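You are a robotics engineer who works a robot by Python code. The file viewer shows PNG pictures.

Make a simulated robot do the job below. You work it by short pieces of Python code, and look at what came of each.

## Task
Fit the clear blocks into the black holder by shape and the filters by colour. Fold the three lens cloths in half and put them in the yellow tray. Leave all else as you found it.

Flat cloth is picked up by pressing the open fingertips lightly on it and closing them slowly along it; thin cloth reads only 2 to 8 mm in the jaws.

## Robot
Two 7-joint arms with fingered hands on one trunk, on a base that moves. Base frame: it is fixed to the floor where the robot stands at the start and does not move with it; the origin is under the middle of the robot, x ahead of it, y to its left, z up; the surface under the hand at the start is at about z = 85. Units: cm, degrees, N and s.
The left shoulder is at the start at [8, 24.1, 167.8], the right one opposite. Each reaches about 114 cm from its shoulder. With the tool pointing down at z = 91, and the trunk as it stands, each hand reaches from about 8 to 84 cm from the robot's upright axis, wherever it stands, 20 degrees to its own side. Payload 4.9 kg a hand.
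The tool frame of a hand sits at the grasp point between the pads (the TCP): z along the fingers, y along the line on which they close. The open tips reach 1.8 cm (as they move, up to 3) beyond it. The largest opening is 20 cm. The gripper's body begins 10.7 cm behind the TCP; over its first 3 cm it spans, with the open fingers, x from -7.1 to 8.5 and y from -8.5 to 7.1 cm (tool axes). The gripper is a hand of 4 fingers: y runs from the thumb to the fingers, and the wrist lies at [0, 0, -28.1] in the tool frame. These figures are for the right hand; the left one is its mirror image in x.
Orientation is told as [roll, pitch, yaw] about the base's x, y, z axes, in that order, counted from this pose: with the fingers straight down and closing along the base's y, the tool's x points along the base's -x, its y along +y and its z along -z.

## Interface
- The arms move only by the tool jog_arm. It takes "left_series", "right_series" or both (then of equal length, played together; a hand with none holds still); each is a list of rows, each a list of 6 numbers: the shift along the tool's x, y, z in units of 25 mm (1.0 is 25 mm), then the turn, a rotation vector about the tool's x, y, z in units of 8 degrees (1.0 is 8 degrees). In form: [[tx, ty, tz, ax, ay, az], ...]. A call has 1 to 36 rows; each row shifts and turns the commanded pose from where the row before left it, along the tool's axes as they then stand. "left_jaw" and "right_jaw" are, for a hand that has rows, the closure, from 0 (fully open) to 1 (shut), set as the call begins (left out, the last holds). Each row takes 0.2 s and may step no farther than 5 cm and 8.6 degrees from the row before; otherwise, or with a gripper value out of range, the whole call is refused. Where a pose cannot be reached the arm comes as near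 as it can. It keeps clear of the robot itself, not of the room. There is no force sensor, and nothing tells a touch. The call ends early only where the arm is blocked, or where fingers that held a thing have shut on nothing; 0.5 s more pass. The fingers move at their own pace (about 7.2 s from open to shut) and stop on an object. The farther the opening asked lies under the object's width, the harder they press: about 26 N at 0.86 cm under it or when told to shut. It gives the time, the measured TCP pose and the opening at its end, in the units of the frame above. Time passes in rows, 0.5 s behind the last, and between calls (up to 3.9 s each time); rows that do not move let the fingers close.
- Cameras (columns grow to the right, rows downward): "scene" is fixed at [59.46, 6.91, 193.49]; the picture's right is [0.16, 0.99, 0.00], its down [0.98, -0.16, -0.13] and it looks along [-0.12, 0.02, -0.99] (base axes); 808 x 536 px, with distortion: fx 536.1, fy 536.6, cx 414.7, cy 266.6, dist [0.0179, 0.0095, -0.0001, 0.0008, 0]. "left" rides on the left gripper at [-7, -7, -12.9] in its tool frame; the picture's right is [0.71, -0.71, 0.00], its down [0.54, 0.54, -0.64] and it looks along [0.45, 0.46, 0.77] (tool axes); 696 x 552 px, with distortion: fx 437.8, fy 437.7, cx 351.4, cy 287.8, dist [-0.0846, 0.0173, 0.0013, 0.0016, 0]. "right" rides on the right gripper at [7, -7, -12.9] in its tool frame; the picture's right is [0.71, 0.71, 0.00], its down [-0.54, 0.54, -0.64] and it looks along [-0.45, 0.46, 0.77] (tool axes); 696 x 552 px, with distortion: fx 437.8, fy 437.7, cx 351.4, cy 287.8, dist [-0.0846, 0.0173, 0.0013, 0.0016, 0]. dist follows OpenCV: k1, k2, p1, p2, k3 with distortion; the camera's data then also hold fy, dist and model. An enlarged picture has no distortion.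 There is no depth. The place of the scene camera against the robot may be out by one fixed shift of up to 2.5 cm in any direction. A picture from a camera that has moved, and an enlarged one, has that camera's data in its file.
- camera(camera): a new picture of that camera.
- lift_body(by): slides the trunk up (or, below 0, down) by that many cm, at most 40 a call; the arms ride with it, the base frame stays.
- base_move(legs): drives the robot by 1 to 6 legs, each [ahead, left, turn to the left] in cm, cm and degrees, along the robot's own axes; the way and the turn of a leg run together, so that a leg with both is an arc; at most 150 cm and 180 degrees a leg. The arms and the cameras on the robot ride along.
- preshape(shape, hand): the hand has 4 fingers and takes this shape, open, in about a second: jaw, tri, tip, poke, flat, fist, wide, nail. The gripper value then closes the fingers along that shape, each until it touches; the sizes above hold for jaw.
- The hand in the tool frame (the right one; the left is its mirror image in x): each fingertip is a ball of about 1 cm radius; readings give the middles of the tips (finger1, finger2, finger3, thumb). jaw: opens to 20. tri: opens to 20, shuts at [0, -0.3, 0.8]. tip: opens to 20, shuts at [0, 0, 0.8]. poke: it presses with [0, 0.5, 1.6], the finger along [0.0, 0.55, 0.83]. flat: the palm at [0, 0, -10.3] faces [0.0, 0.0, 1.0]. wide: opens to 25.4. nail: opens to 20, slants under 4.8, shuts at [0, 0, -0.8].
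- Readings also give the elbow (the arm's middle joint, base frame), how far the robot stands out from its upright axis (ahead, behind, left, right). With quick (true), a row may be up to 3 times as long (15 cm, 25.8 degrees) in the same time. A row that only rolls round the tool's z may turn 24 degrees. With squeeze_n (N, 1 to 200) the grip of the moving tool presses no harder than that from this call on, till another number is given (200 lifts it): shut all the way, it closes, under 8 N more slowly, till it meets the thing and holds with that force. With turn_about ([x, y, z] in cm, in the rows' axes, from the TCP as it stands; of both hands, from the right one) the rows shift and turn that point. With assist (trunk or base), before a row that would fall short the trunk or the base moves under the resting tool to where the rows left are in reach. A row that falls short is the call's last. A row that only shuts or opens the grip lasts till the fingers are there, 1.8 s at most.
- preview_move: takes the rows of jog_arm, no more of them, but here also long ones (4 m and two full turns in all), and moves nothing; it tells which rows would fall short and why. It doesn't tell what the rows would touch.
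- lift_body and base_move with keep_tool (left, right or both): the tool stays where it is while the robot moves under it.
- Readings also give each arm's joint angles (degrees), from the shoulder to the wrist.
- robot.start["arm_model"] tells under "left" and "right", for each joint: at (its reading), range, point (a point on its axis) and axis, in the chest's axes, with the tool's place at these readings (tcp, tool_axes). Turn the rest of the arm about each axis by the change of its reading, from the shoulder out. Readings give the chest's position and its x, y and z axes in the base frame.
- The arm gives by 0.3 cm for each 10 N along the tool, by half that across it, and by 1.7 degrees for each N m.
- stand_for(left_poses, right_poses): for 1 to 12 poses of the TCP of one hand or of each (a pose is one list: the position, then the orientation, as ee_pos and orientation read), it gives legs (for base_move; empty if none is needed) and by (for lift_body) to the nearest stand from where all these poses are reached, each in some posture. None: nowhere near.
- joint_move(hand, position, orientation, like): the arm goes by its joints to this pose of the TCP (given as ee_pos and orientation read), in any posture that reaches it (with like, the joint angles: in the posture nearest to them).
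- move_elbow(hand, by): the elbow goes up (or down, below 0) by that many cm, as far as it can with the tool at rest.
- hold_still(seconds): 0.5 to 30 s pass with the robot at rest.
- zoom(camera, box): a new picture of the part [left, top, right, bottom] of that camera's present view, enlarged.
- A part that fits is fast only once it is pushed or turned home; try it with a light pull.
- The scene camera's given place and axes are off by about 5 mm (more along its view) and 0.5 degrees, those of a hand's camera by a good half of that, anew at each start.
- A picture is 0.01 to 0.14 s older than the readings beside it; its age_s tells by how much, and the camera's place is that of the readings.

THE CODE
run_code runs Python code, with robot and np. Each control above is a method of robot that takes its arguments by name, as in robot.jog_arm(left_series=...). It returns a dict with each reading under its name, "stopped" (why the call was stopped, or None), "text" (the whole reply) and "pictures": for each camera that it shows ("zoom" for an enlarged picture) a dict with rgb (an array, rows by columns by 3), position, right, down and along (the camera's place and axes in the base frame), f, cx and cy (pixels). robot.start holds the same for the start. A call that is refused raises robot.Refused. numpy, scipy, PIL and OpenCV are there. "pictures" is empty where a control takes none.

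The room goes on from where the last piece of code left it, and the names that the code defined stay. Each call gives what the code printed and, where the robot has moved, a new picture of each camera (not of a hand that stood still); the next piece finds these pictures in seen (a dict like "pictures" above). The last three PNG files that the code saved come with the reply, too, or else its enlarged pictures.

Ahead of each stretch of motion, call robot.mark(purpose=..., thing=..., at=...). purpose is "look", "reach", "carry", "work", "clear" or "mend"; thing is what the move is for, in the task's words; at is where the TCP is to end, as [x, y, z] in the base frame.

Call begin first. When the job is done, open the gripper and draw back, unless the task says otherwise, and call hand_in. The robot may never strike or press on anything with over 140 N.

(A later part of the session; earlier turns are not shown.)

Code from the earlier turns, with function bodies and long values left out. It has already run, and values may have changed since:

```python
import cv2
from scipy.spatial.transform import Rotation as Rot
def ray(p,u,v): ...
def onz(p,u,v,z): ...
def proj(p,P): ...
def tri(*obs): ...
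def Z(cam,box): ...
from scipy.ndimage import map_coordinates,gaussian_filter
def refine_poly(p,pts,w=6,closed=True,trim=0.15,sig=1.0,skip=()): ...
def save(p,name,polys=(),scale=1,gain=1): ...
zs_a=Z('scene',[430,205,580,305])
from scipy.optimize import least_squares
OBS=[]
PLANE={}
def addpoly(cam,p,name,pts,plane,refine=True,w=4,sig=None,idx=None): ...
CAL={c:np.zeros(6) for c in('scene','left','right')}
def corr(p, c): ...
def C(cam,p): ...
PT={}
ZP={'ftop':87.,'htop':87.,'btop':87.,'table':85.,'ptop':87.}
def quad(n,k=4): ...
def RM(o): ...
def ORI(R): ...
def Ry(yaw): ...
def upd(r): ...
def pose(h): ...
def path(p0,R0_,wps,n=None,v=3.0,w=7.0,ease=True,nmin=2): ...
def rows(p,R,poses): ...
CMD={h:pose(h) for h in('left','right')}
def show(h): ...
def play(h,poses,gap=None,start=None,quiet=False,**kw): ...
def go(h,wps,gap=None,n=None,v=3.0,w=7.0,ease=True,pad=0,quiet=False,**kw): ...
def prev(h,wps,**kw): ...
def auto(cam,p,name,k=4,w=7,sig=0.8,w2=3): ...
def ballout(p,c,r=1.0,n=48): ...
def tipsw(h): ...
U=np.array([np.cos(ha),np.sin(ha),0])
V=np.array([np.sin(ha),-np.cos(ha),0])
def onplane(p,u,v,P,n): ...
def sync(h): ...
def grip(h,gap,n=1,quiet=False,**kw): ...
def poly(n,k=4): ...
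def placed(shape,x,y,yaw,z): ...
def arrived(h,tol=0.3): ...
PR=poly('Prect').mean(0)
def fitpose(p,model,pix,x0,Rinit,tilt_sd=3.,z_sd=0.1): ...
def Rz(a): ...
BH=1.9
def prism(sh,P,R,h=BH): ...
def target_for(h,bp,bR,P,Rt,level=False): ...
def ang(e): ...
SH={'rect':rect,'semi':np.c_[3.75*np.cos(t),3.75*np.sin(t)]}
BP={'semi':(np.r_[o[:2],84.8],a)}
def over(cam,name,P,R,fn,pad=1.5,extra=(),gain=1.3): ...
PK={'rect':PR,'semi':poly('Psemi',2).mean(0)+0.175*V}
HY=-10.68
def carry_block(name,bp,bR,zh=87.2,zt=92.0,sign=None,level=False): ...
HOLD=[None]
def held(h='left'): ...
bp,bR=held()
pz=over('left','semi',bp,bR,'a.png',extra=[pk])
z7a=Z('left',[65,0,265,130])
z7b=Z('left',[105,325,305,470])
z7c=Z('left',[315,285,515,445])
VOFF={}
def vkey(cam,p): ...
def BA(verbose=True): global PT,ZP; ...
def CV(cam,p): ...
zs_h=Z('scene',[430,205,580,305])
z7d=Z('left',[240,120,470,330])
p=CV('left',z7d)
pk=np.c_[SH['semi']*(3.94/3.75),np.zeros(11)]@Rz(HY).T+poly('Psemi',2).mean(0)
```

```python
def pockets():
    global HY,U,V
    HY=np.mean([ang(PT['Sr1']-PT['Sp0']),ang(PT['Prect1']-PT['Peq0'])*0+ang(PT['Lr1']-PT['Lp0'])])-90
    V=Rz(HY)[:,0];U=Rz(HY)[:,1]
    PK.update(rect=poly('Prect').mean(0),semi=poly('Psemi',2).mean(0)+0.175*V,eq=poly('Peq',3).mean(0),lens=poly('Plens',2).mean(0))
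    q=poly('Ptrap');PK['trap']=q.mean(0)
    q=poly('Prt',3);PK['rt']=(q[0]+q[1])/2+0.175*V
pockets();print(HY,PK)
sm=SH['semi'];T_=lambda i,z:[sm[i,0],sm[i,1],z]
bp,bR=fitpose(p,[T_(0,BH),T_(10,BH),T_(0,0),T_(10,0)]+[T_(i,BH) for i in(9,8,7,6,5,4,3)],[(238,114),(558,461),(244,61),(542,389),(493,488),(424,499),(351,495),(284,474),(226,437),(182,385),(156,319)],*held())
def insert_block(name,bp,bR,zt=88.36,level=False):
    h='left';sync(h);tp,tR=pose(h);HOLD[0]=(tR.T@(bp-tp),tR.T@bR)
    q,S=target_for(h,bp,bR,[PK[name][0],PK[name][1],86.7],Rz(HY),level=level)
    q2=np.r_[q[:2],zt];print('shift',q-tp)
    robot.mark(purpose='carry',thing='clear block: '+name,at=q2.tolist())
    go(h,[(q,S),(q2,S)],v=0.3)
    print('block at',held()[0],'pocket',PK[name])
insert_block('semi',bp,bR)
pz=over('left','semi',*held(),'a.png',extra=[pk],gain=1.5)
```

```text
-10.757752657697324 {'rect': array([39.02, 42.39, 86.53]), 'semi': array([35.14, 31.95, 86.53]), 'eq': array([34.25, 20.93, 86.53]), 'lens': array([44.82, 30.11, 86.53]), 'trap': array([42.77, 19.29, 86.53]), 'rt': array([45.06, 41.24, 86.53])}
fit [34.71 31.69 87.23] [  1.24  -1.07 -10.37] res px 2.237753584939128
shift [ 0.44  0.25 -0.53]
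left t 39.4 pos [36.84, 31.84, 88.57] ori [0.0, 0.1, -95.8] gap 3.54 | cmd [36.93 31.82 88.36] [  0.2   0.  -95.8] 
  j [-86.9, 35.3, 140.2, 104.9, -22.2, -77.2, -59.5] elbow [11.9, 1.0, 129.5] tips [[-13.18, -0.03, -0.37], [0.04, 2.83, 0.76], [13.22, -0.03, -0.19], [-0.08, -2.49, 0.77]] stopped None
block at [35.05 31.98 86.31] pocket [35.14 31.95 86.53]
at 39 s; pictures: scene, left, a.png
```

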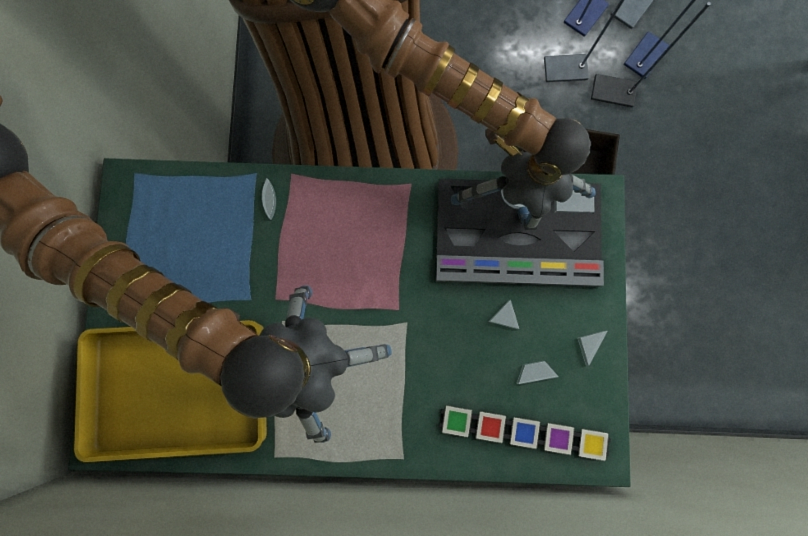

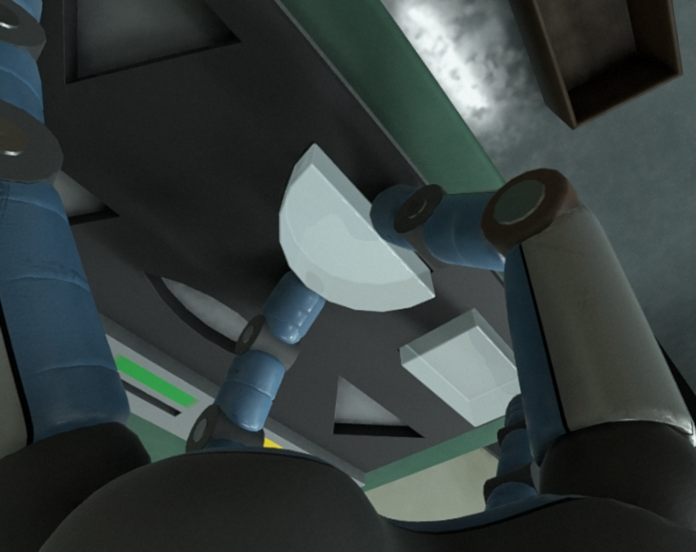

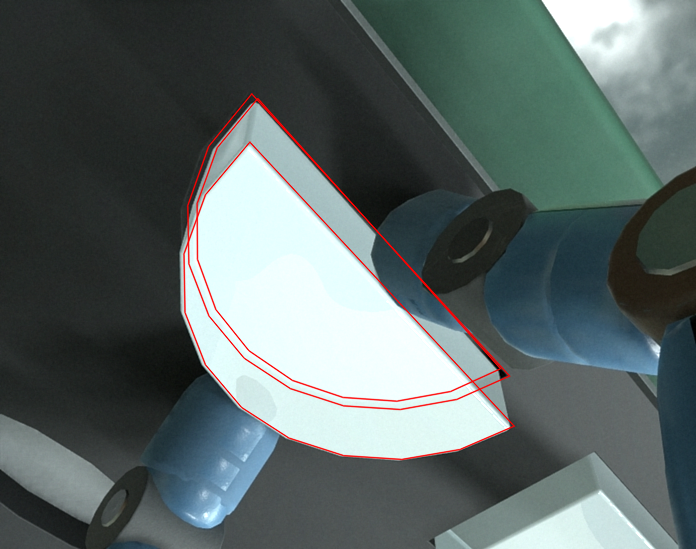

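```python
robot.mark(purpose='clear',thing='clear half-round block',at=CMD['left'][0].tolist())
grip('left',5.8)
pz=over('left','semi',np.r_[PK['semi'][:2],85.64],Rz(HY),'a.png',gain=1.3)
print('bar edge',[onz(C('scene',zs_a),*uv,ZP['htop'])@np.c_[U,V] for uv in[(39,270),(780,294)]],[PT[n]@V for n in('Ptrap2','Prt2','Sp0','Sp3')])
SH['trap']=np.array([[-1.65,-3.92],[1.65,-1.99],[1.65,1.99],[-1.65,3.92]])
q=poly('Btrap');a=ang(q[2]+q[3]-q[0]-q[1]);a=ang(q[1]-q[0])+90;BP['trap']=(np.r_[q.mean(0)[:2],ZP['table']],a);print(BP['trap'])
def reach_block(gp,gy,gap,thing,zh=90.2,zt=92.3,sign=None):
    h='left';p0,R_=CMD[h];y0=ORI(R_)[2];d=(gy-y0+180)%360-180
    if sign and d*sign<0: d+=360*sign
    q=np.r_[gp[:2],zh];mid=lambda f:np.r_[(p0+(q-p0)*f)[:2],zt]
    robot.mark(purpose='reach',thing=thing,at=q.tolist())
    go(h,[(p0+[0,0,2.3],R_),(mid(.15)-[0,0,.2],Ry(y0+d*.12)),(mid(.5),Ry(y0+d*.5)),(mid(.9)-[0,0,.3],Ry(y0+d*.92)),(q,Ry(gy))],gap=gap,v=3,w=7.5)
```

```text
left t 40.9 pos [36.84, 31.83, 88.47] ori [0.3, 0.2, -95.8] gap 6.53 | cmd [36.93 31.82 88.36] [  0.2   0.  -95.8] 
  j [-87.0, 35.4, 140.4, 104.8, -21.9, -76.8, -59.7] elbow [11.8, 1.0, 129.5] tips [[-14.4, -0.08, -1.15], [0.05, 4.06, 0.68], [14.39, 0.02, -1.12], [-0.03, -4.11, 0.76]] stopped None
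bar edge [array([21.47, 42.43]), array([48.8 , 42.43])] [np.float64(40.23000448856887), np.float64(40.70265925160105), np.float64(45.00460381177108), np.float64(45.73441373094339)]
(array([71.21, 28.66, 84.84]), np.float64(181.41356917482398))
at 41 s; pictures: scene, left, a.png
```

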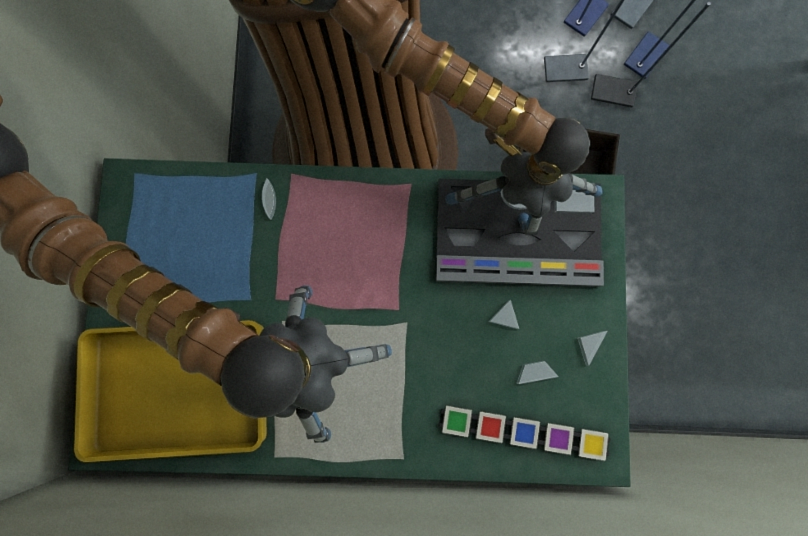

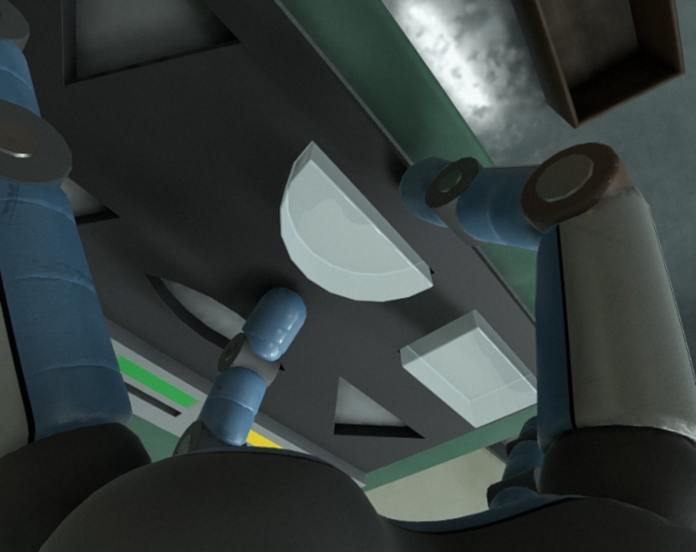

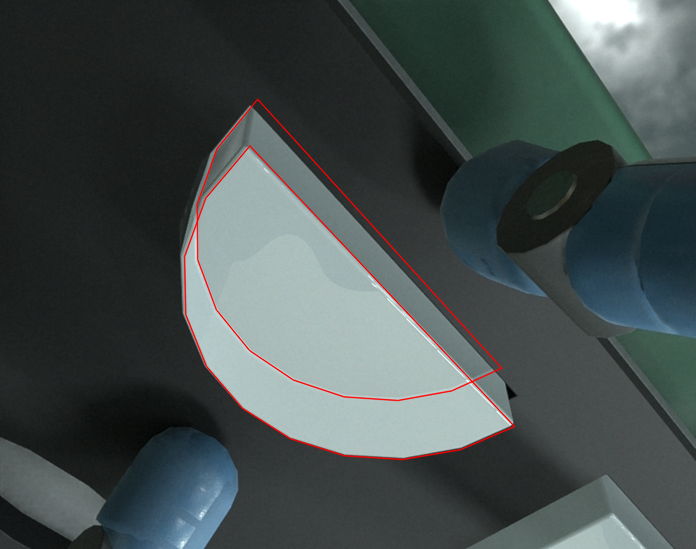

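```python
bp,a=BP['trap'];gy=a-270
reach_block(bp,gy,5.8,'clear trapezoid block')
pz=over('left','trap',bp,Rz(a),'a.png')
```

```text
left t 45.2 pos [71.19, 28.62, 90.01] ori [-0.2, 0.1, -88.4] gap 5.68 | cmd [71.21 28.66 90.2 ] [  0.     0.   -88.59] 
  j [-29.9, 41.6, 80.1, 55.4, -43.9, -70.6, -27.7] elbow [36.2, 12.5, 134.9] tips [[-14.05, -0.07, -0.77], [0.07, 3.94, 0.82], [14.7, -0.03, -1.4], [0.02, -3.82, 0.78]] stopped None
at 45 s; pictures: scene, left, a.png
```

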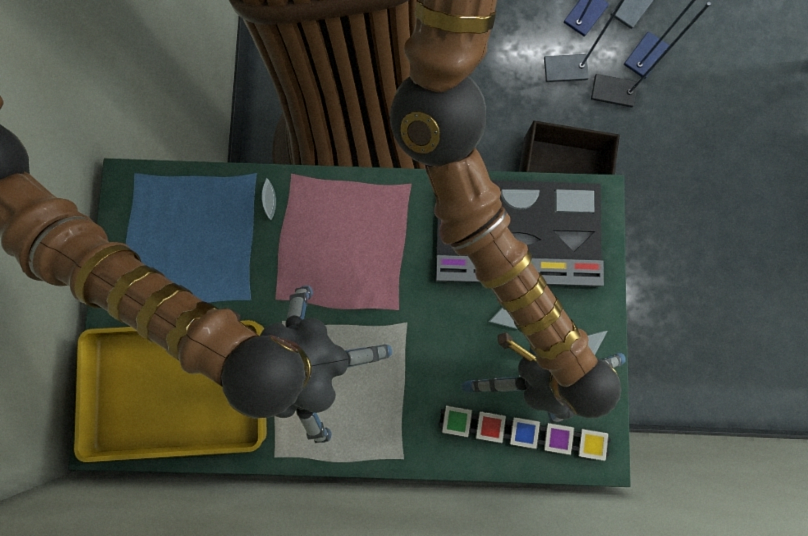

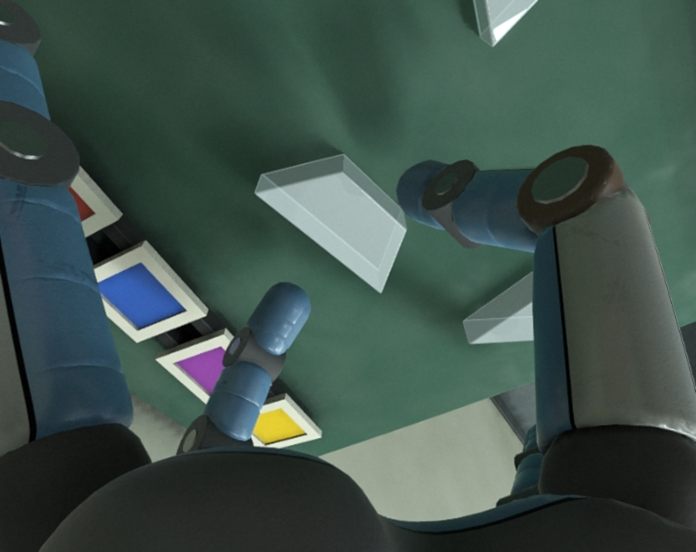

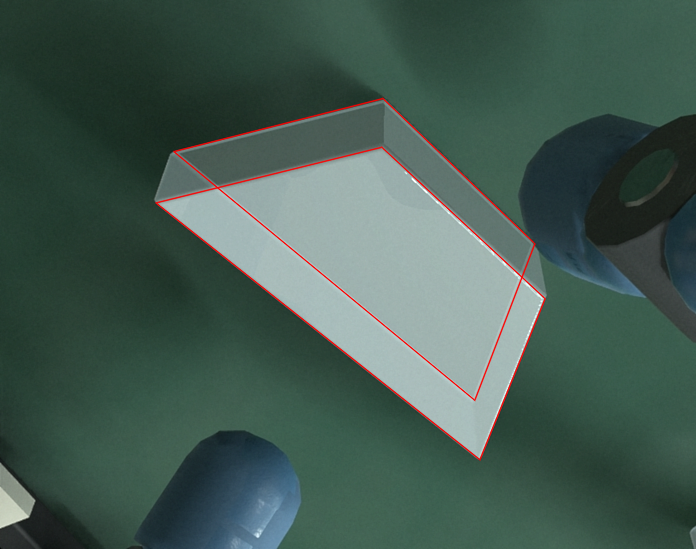

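```python
def edgefit(p,sh,P,R,h=BH,ws=(16,8,4),tilt_sd=2.,z_sd=.1,hand='left',verbose=True):
    im=gaussian_filter(p['rgb'].astype(float).mean(-1),1.0);P=np.array(P,float);P0=P.copy();Rin=R.copy();n=len(sh)
    area=np.sum(sh[:,0]*np.roll(sh[:,1],-1)-np.roll(sh[:,0],-1)*sh[:,1]);x=np.r_[P,0,0,0.]
    balls=[ballout(p,t,1.25).astype(np.float32) for t in tipsw(hand)[[1,3]]]
    for w in ws:
        P=x[:3];R=Rot.from_rotvec(x[3:]).as_matrix()@Rin;M=[];Q=[];N=[]
        for i in range(n):
            a,b=sh[i],sh[(i+1)%n];e=(b-a)/np.linalg.norm(b-a);nn=np.array([e[1],-e[0],0])*np.sign(area)
            facing=(R@nn)@(p['position']-(P+R@np.r_[(a+b)/2,h/2]))>0
            for z in([h,0] if facing else [h]):
                for s in np.linspace(.12,.88,max(3,int(np.linalg.norm(b-a)*5))):
                    m=np.r_[a+(b-a)*s,z];q=proj(p,np.array([P+R@m,P+R@(m+np.r_[e,0]*.05),P+R@np.r_[sh.mean(0),h if z else h/2]]))
                    t=q[1]-q[0];t/=np.linalg.norm(t);nv=np.array([-t[1],t[0]])
                    if nv@(q[2]-q[0])<0: nv=-nv
                    if any(cv2.pointPolygonTest(bb,tuple(map(float,q[0])),False)>0 for bb in balls): continue
                    if not(5<q[0][0]<im.shape[1]-5 and 5<q[0][1]<im.shape[0]-5): continue
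                    oo=np.arange(-w,w+.1,.5);pp=q[0]+oo[:,None]*nv
                    v=sum(map_coordinates(im,[pp[:,1]+k*t[1],pp[:,0]+k*t[0]],order=1,mode='nearest') for k in(-3,0,3))/3
                    g=np.gradient(v);k=g.argmax()
                    if g[k]>1.0 and 0<k<len(oo)-1: M.append(m);Q.append(pp[k]);N.append(nv)
        M,Q,N=map(np.array,(M,Q,N))
        def f(x):
            R=Rot.from_rotvec(x[3:]).as_matrix()@Rin
            return np.r_[((proj(p,M@R.T+x[:3])-Q)*N).sum(1)/3,np.degrees(x[3:5])/tilt_sd,(x[2]-P0[2])/z_sd]
        s=least_squares(f,x,loss='soft_l1',f_scale=0.7);x=s.x
    R=Rot.from_rotvec(x[3:]).as_matrix()@Rin
    if verbose: print('edgefit',x[:3],Rot.from_matrix(R).as_euler('xyz',degrees=True),'moved',x[:3]-P0,'n',len(M),'med',np.median(np.abs(s.fun[:-3]))*3)
    return x[:3],R
def refit(name,P,R,fn='a.png',extra=(),gain=1.3,**kw):
    p=over('left',name,P,R,fn);P,R=edgefit(p,SH[name],P,R,**kw)
    save(p,fn,[proj(p,q) for q in list(prism(SH[name],P,R))+list(extra)],gain=gain);return P,R
z8=Z('left',[90,230,330,455]);p=C('left',z8)
q8=auto('left',z8,'Fb',w=5) if False else None
bp,bR=edgefit(pz,SH['trap'],bp,Rz(a),tilt_sd=.05,z_sd=.02)
gy=ang(bR[:,0])-270;gy=(gy+180)%360-180
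robot.mark(purpose='reach',thing='clear trapezoid block',at=[bp[0],bp[1],87.2])
sync('left');go('left',[([bp[0],bp[1],87.2],Ry(gy))],v=0.9)
if arrived('left'):
    grip('left',2.6,squeeze_n=3)
    bp,bR=refit('trap',bp,bR,'a.png',tilt_sd=.3,z_sd=.03)
    save(z8,'b.png',[proj(p,poly(n)) for n in('Fb','Fp','Fy')])
```

```text
edgefit [71.21 28.65 84.84] [  -0.01    0.   -178.65] moved [-0.   -0.01  0.01] n 131 med 0.46895114464734944
left t 47.4 pos [71.19, 28.67, 87.23] ori [0.1, 0.1, -88.8] gap 5.68 | cmd [71.21 28.65 87.2 ] [  0.     0.   -88.65] 
  j [-26.5, 41.0, 78.6, 49.2, -44.3, -66.4, -26.2] elbow [36.6, 14.4, 134.61] tips [[-14.05, -0.07, -0.77], [0.07, 3.94, 0.82], [14.7, -0.03, -1.4], [0.02, -3.82, 0.78]] stopped None
left t 48.7 pos [71.19, 28.67, 87.24] ori [0.0, 0.1, -88.9] gap 3.19 | cmd [71.21 28.65 87.2 ] [  0.     0.   -88.65] 
  j [-26.5, 41.0, 78.6, 49.2, -44.3, -66.4, -26.2] elbow [36.6, 14.4, 134.61] tips [[-13.52, 0.0, -0.44], [0.0, 2.51, 0.82], [13.9, 0.05, -0.77], [-0.13, -2.53, 0.7]] stopped None
edgefit [71.13 28.65 84.84] [  -0.37    0.11 -178.49] moved [-0.08 -0.   -0.01] n 93 med 0.4956057815166728
at 49 s; pictures: scene, left, a.png, b.png
```

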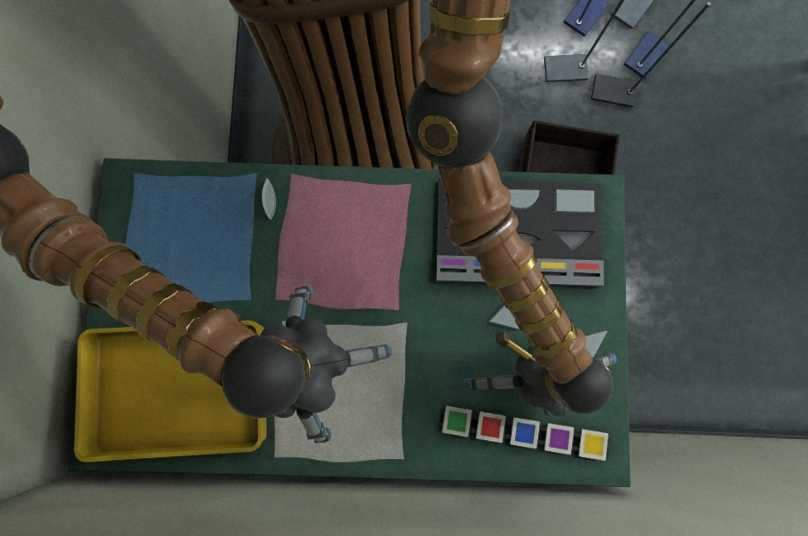

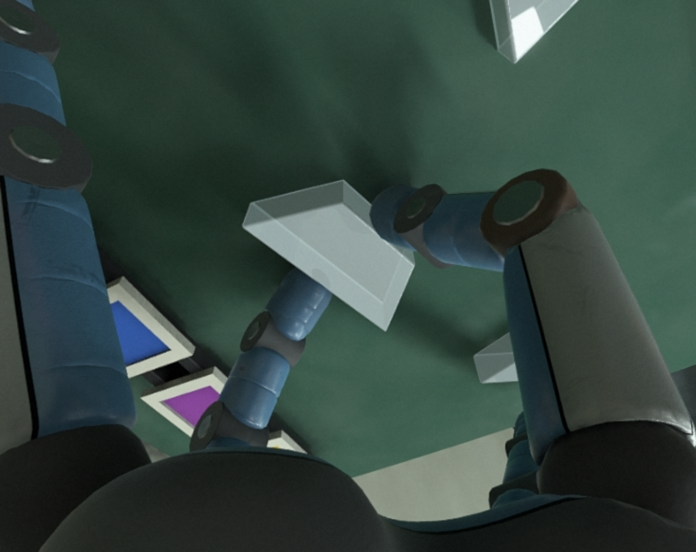

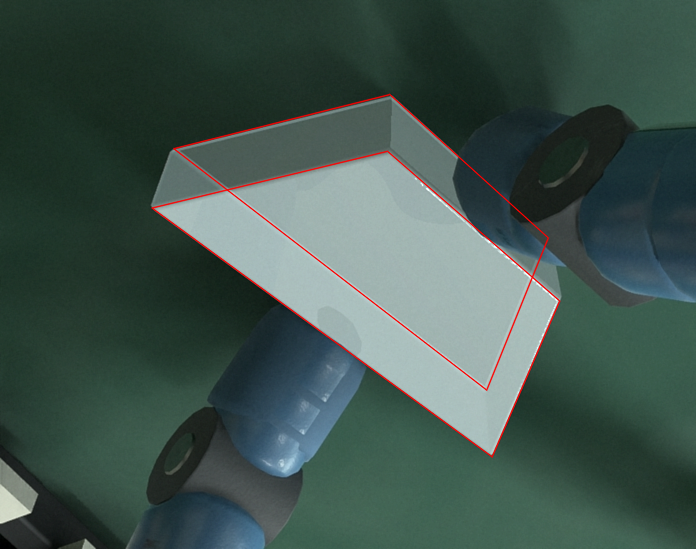

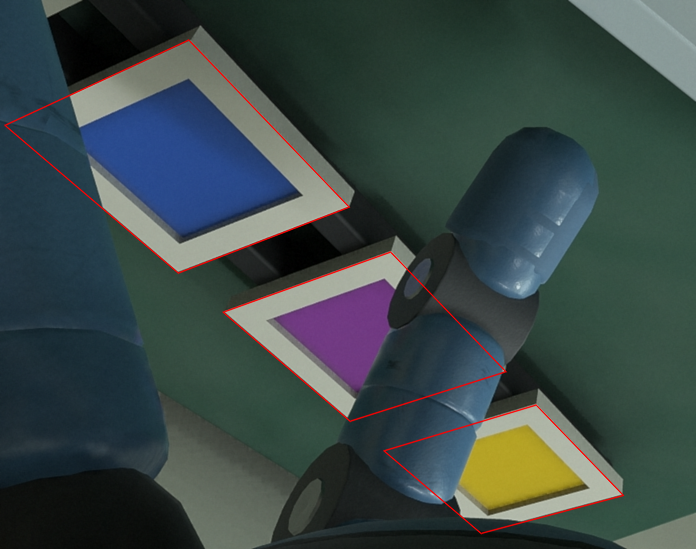

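```python
carry_block('trap',bp,bR,sign=1,zh=87.3)
bp,bR=refit('trap',*held(),'a.png',extra=[poly('Ptrap')])
```

```text
left t 55.7 pos [42.7, 19.29, 89.64] ori [0.3, 0.1, 78.7] gap 3.15 | cmd [42.7  19.28 89.7 ] [ 0.    0.1  78.83] 
  j [-63.4, 62.3, 140.8, 101.6, -43.3, -54.8, 101.6] elbow [27.4, -8.8, 144.2] tips [[-13.4, 0.1, -0.35], [0.0, 2.51, 0.82], [13.19, 0.01, -0.22], [-0.13, -2.53, 0.7]] stopped None
edgefit [42.64 19.28 87.2 ] [ -0.6    1.59 -10.98] moved [-0.12 -0.02 -0.04] n 93 med 0.5227407594466501
at 56 s; pictures: scene, left, a.png
```

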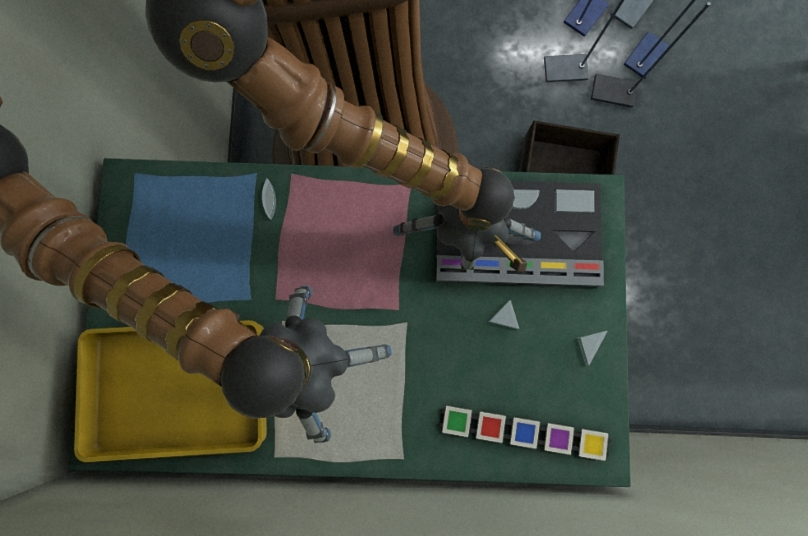

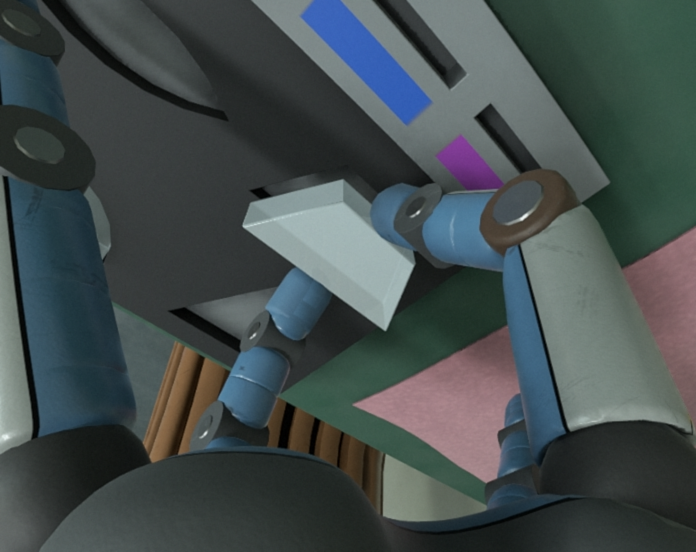

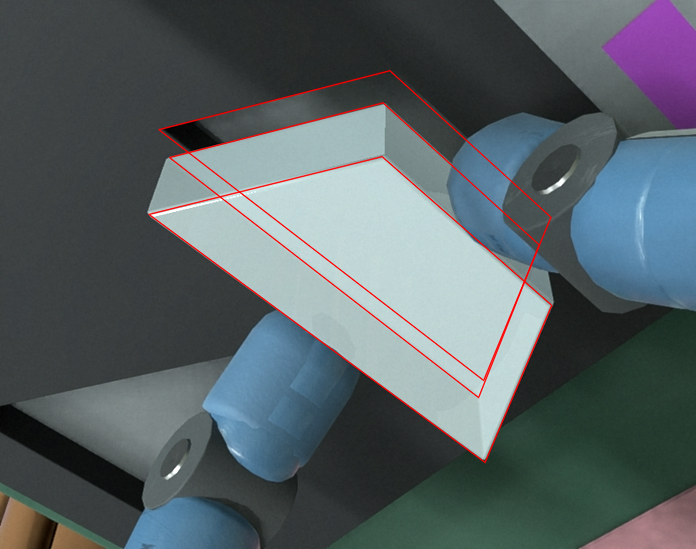

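```python
z9=Z('left',[290,0,510,175]);p=C('left',z9)
save(z9,'b.png',[proj(p,poly(n)) for n in('Lb','Sb','Sp','Lp')])
tp,tR=pose('left');pv=C('left',seen['left'])
for nm,uv in dict(th_dip=(417,207),th_pip=(517,202),f2_dip=(256,332),f2_pip=(207,425)).items():
    print(nm,tR.T@(onplane(pv,*uv,tp-tR[:,0]*1.15,tR[:,0])-tp))
print(tR.T@(onplane(pz if False else C('left',Z('left',[350,160,470,260])),392,272,tp-tR[:,0]*1.15,tR[:,0])-tp))
```

```text
th_dip [-1.15 -4.05 -1.75]
th_pip [-1.15 -6.54 -4.6 ]
f2_dip [-1.15  3.96 -1.43]
f2_pip [-1.15  6.04 -4.65]
[-1.15 -4.08 -1.92]
at 56 s; pictures: b.png
```

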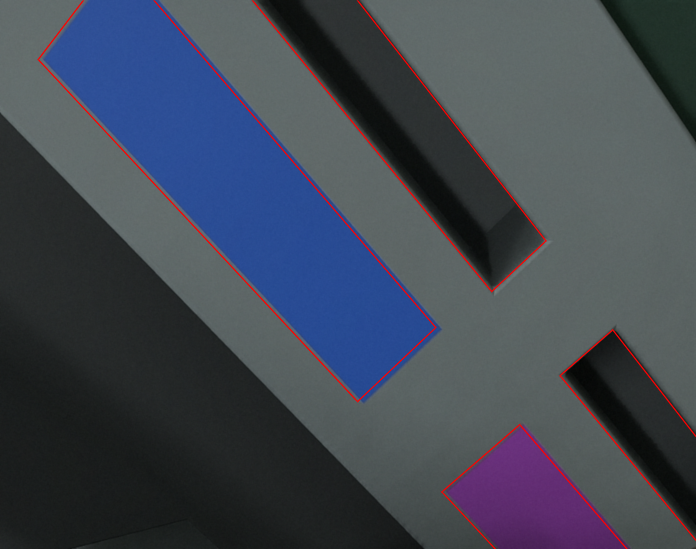

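```python
addpoly('left',z9,'Lb',[(362,403),(41,59),(442,328)],'htop',False,idx=[0,1,3])
addpoly('left',z9,'Lp',[(444,492),(521,424)],'htop',False,idx=[1,2])
addpoly('left',z9,'Sp',[(561,374),(614,328)],'htop',False,idx=[1,2])
insert_block('trap',bp,bR,zt=88.4)
b2,R2=refit('trap',*held(),'a.png',extra=[poly('Ptrap')])
```

```text
shift [ 0.13  0.01 -0.5 ]
left t 57.4 pos [42.89, 19.26, 88.6] ori [0.0, 0.1, 79.0] gap 3.15 | cmd [42.83 19.3  88.4 ] [ 0.3   0.1  78.92] 
  j [-62.9, 61.5, 141.1, 99.8, -43.0, -53.8, 102.0] elbow [27.5, -8.4, 143.7] tips [[-13.4, 0.1, -0.35], [0.0, 2.51, 0.82], [13.19, 0.01, -0.22], [-0.13, -2.53, 0.7]] stopped None
block at [42.84 19.24 86.15] pocket [42.77 19.29 86.53]
edgefit [42.72 19.2  86.05] [ -1.33   1.77 -10.67] moved [-0.12 -0.05 -0.1 ] n 94 med 0.9873919809450185
at 57 s; pictures: scene, left, a.png
```

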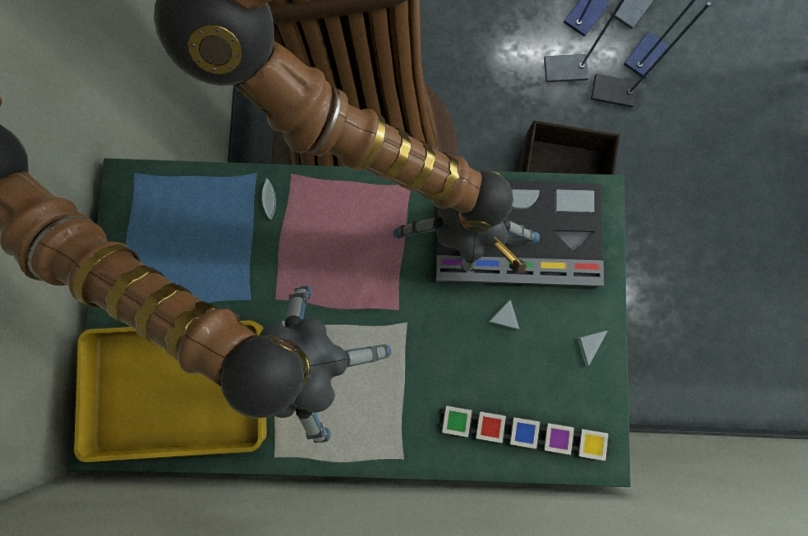

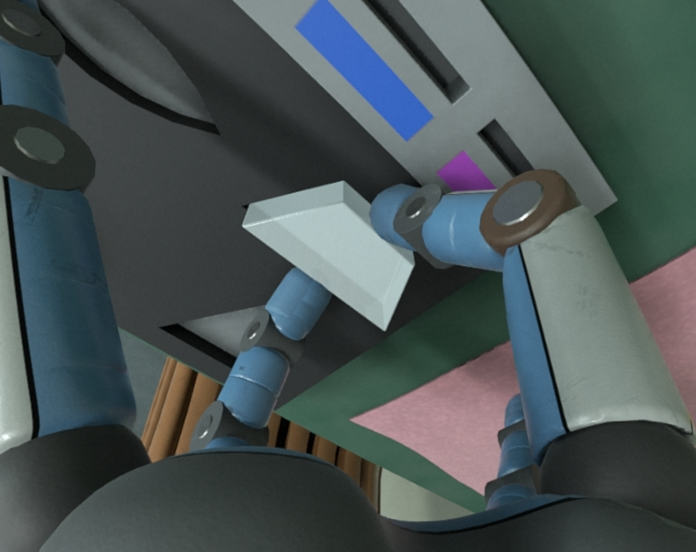

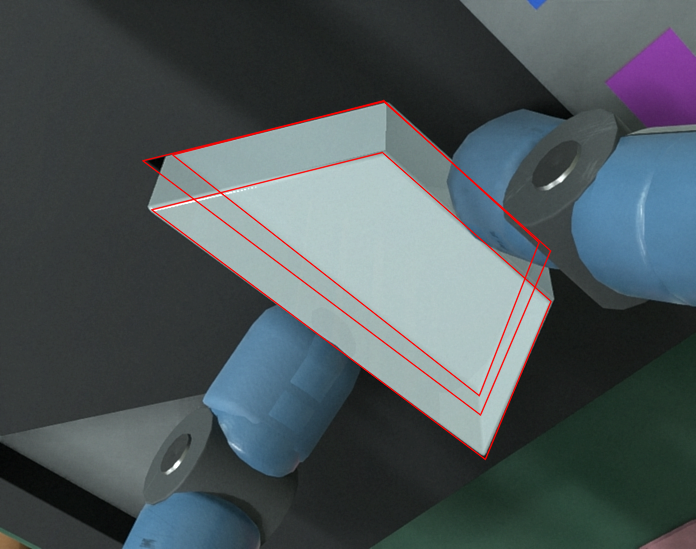

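```python
p0,R_=CMD['left']
robot.mark(purpose='clear',thing='clear trapezoid block',at=(p0-0.2*V).tolist())
play('left',[(p0-0.08*V,R_),(p0-0.2*V,R_)],gap=3.8)
b2,R2=refit('trap',np.r_[PK['trap'][:2],85.64],Rz(HY),'a.png',tilt_sd=.5)
SH['rt']=np.array([[0,-3.87],[3.87,0],[0,3.87]])
q=poly('Brt',2);e=q[1]-q[0];a=ang(e)+45;print(q,a)
BP['rt']=(np.r_[(q[1]-Rz(a)@[3.87,0,0])[:2],ZP['table']],a);print(BP['rt'])
def rt_grasp(P,R):
    bis=R@[np.cos(np.radians(67.5)),np.sin(np.radians(67.5)),0];return P+R@[0,-3.87,0]+3.687*bis,ang(bis)
print(rt_grasp(BP['rt'][0],Rz(a)))
```

```text
left t 58.9 pos [42.7, 19.3, 88.56] ori [0.0, 0.0, 79.0] gap 3.89 | cmd [42.64 19.34 88.4 ] [ 0.3   0.1  78.92] 
  j [-63.1, 61.5, 141.3, 99.9, -42.8, -53.6, 101.9] elbow [27.4, -8.4, 143.7] tips [[-13.4, 0.1, -0.35], [-0.01, 2.77, 0.78], [13.19, 0.01, -0.22], [0.0, -2.8, 0.71]] stopped None
edgefit [42.84 19.32 85.7 ] [ -0.04   0.24 -10.87] moved [0.07 0.03 0.06] n 78 med 0.1641290881603662
[[71.61 38.88 86.71]
 [66.07 38.37 86.71]] -129.81710284868583
(array([68.55, 41.35, 84.84]), np.float64(-129.81710284868583))
(array([67.29, 40.56, 84.84]), np.float64(-62.317102848685835))
at 59 s; pictures: scene, left, a.png
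```

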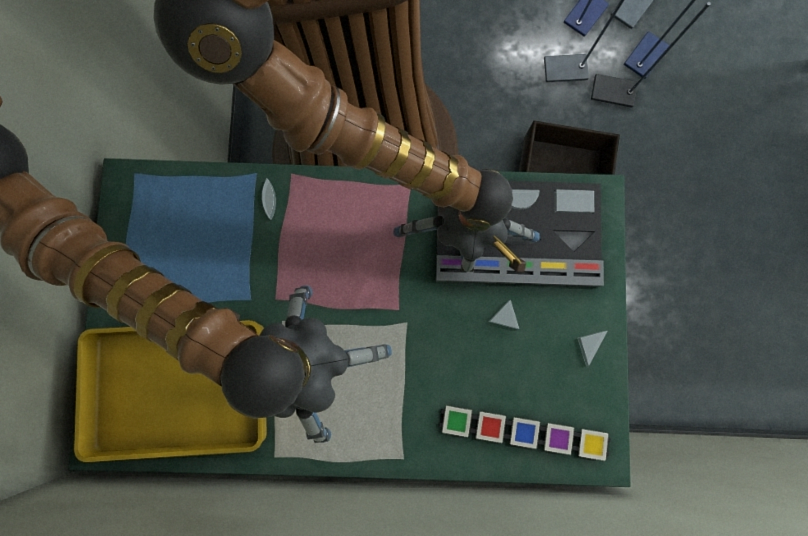

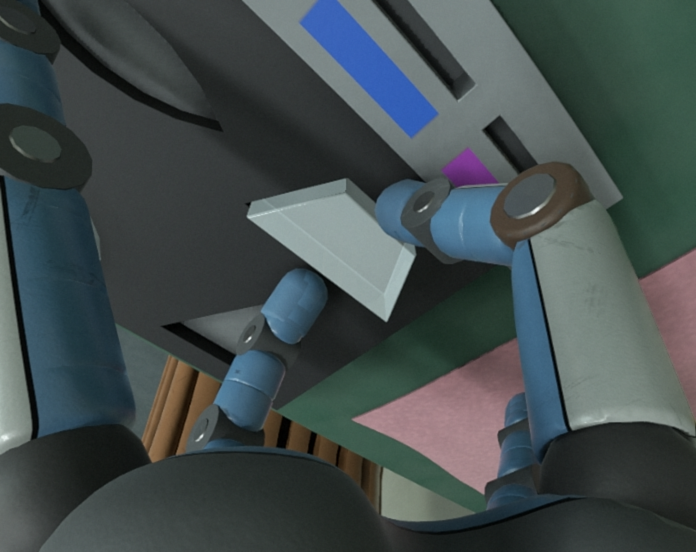

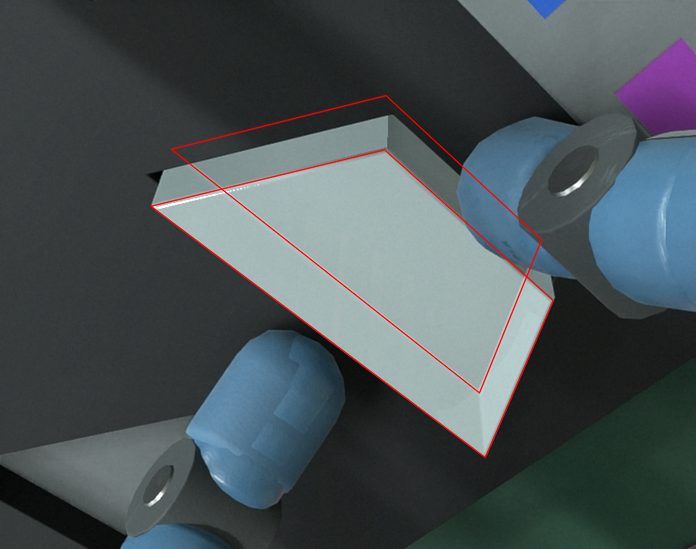

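```python
def reach_block(gp,gy,gap,thing,zh=90.2,zt=92.3,sign=None,lift_first=False):
    h='left';p0,R_=CMD[h];y0=ORI(R_)[2];d=(gy-y0+180)%360-180
    if sign and d*sign<0: d+=360*sign
    q=np.r_[gp[:2],zh];mid=lambda f:np.r_[(p0+(q-p0)*f)[:2],zt]
    w=[(p0+[0,0,2.3],R_),(mid(.15)-[0,0,.2],Ry(y0+d*.12)),(mid(.5),Ry(y0+d*.5)),(mid(.9)-[0,0,.3],Ry(y0+d*.92)),(q,Ry(gy))]
    if lift_first:
        robot.mark(purpose='clear',thing='placed block',at=w[0][0].tolist());go(h,w[:1],n=2,quiet=True);w=w[1:]
    robot.mark(purpose='reach',thing=thing,at=q.tolist())
    go(h,w,gap=gap,v=3,w=7.5)
bp,a=BP['rt'];gp,gy=rt_grasp(bp,Rz(a))
reach_block(gp,gy,5.8,'clear right-angled triangle block',lift_first=True)
bp,bR=refit('rt',bp,Rz(a),'a.png',tilt_sd=.05,z_sd=.02)
```

```text
left t 65.0 pos [67.25, 40.5, 90.28] ori [0.0, -0.2, -62.2] gap 5.83 | cmd [67.29 40.56 90.2 ] [  0.     0.   -62.32] 
  j [-21.3, 35.7, 73.5, 61.1, -34.9, -75.5, -11.0] elbow [34.6, 18.0, 132.2] tips [[-14.57, 0.04, -1.32], [0.03, 3.91, 0.79], [14.54, 0.03, -1.34], [-0.04, -3.93, 0.84]] stopped None
edgefit [68.55 41.28 84.96] [  -0.01    0.01 -129.43] moved [-0.   -0.06  0.12] n 145 med 0.4492726599926
at 65 s; pictures: scene, left, a.png
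```

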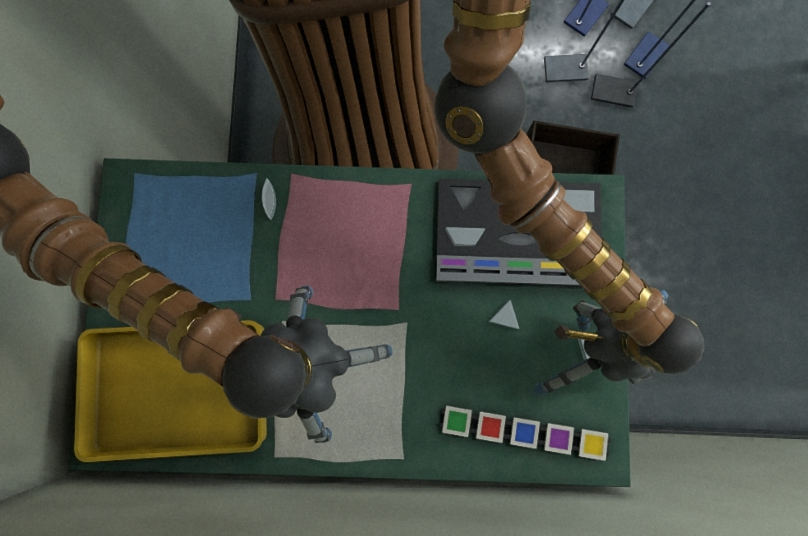

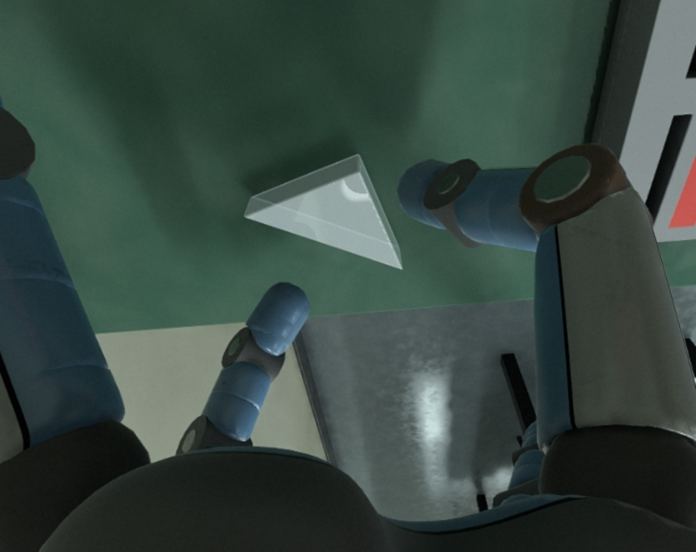

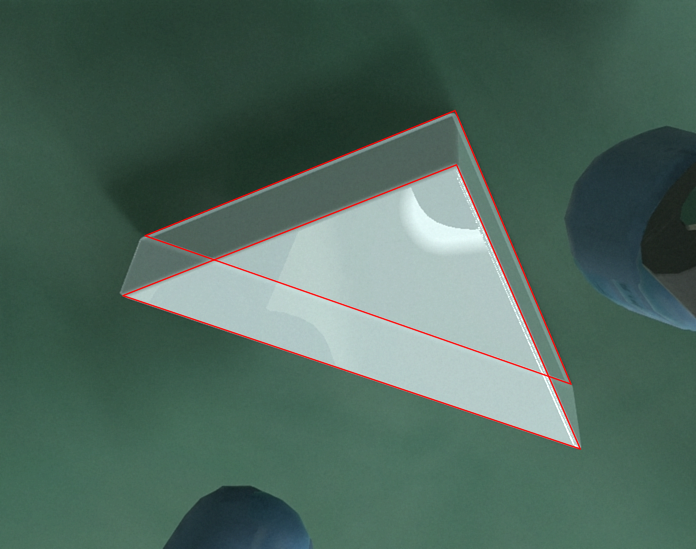

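```python
SH['rt']=np.array([[-.02,-3.93],[3.91,0],[-.02,3.93]])
bp,bR=refit('rt',np.r_[bp[:2],ZP['table']],bR,'a.png',tilt_sd=.05,z_sd=.02)
gp,gy=rt_grasp(bp,bR)
robot.mark(purpose='reach',thing='clear right-angled triangle block',at=[gp[0],gp[1],87.2])
sync('left');go('left',[([gp[0],gp[1],87.18],Ry(gy))],v=0.9)
if arrived('left'):
    grip('left',2.5,squeeze_n=3)
    bp,bR=refit('rt',bp,bR,'a.png',tilt_sd=.3,z_sd=.03)
```

```text
edgefit [68.58 41.36 84.83] [  -0.02    0.01 -129.39] moved [ 0.04  0.08 -0.01] n 147 med 0.4140922909442496
left t 66.5 pos [67.36, 40.66, 87.19] ori [-0.1, -0.2, -62.2] gap 5.83 | cmd [67.33 40.56 87.18] [  0.     0.   -61.89] 
  j [-17.6, 36.5, 73.5, 54.0, -36.9, -70.3, -10.1] elbow [35.4, 19.5, 132.5] tips [[-14.57, 0.04, -1.32], [0.03, 3.91, 0.79], [14.54, 0.03, -1.34], [-0.04, -3.93, 0.84]] stopped None
left t 67.8 pos [67.36, 40.64, 87.22] ori [0.0, -0.2, -62.2] gap 2.86 | cmd [67.33 40.56 87.18] [  0.     0.   -61.89] 
  j [-17.7, 36.4, 73.5, 54.2, -36.8, -70.3, -10.2] elbow [35.4, 19.5, 132.5] tips [[-13.97, 0.04, -0.94], [0.03, 2.34, 0.81], [13.99, -0.01, -0.96], [0.03, -2.43, 0.8]] stopped None
edgefit [68.62 41.3  84.82] [  -0.19    0.26 -130.11] moved [ 0.04 -0.06 -0.01] n 103 med 0.4824777530452562
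at 68 s; pictures: scene, left, a.png
```

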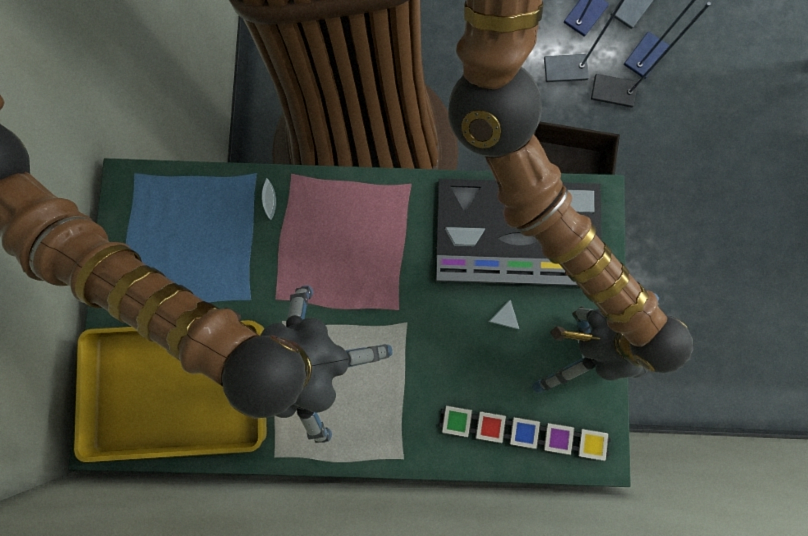

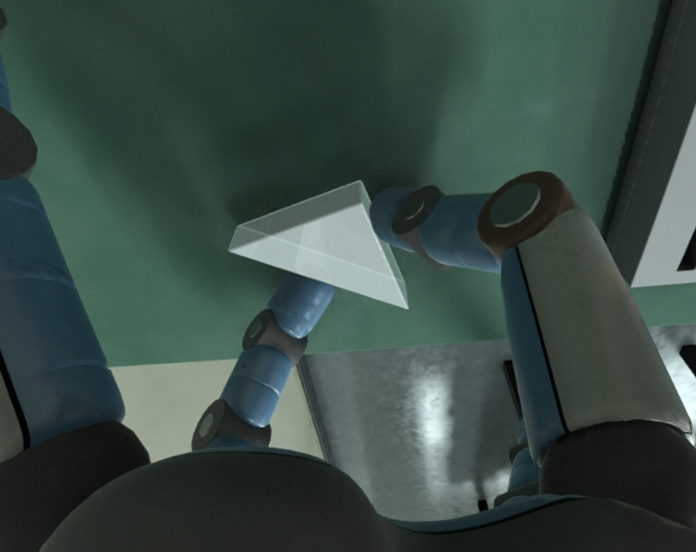

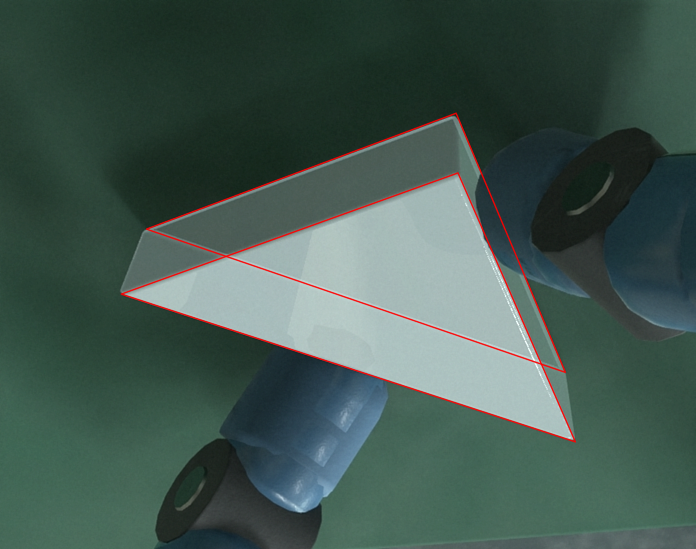

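```python
carry_block('rt',bp,bR,sign=1,zh=87.3)
bp,bR=refit('rt',*held(),'a.png',extra=[poly('Prt',3)])
```

```text
left t 73.2 pos [46.15, 40.33, 89.71] ori [0.3, -0.2, 57.3] gap 2.88 | cmd [46.25 40.46 89.7 ] [ 0.   -0.2  57.15] 
  j [-44.6, 46.3, 123.6, 94.4, -39.9, -69.5, 74.2] elbow [32.3, 5.0, 135.2] tips [[-13.11, 0.01, -0.3], [0.05, 2.45, 0.77], [13.16, -0.03, -0.25], [0.03, -2.43, 0.8]] stopped None
edgefit [45.14 41.15 87.91] [  3.15   6.99 -13.14] moved [0.2  0.04 0.6 ] n 102 med 0.5213130840802875
at 73 s; pictures: scene, left, a.png
```

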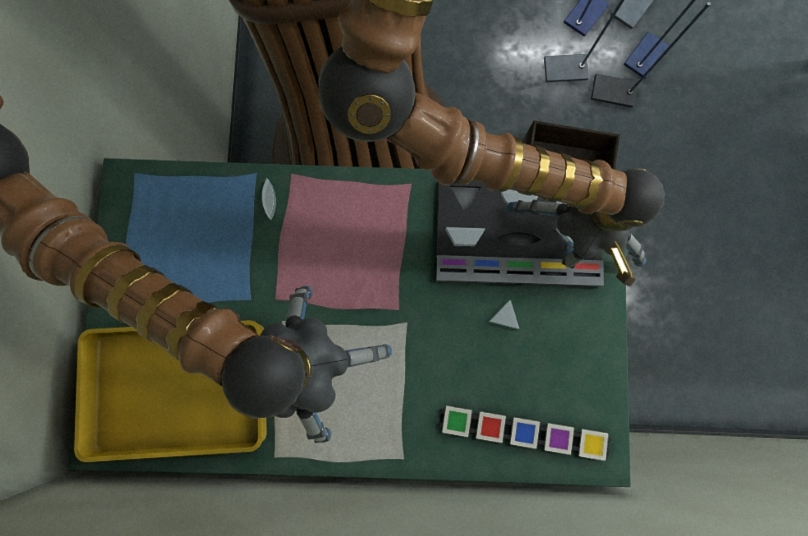

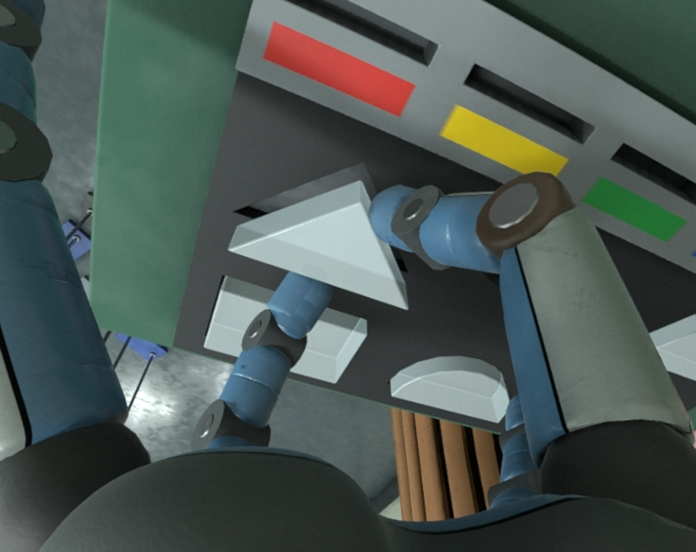

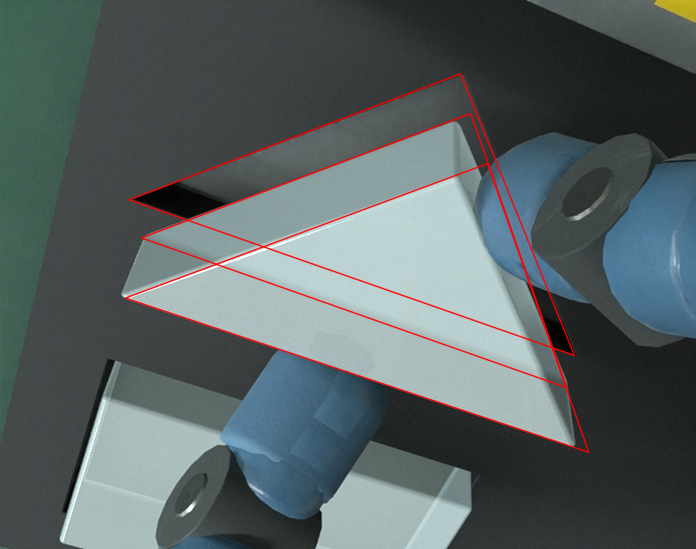

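```python
bp,bR=refit('rt',*held(),'a.png',extra=[poly('Prt',3)],ws=(4,3),tilt_sd=.7,z_sd=.04)
z10=Z('left',[240,0,610,200]);p=C('left',z10)
save(z10,'b.png',[proj(p,poly(n)) for n in('Lr','Sr','Sy','Ly')])
```

```text
edgefit [44.84 41.14 87.3 ] [ -0.69   1.14 -10.38] moved [-0.1   0.03 -0.02] n 104 med 0.443975927895485
at 73 s; pictures: a.png, b.png
```

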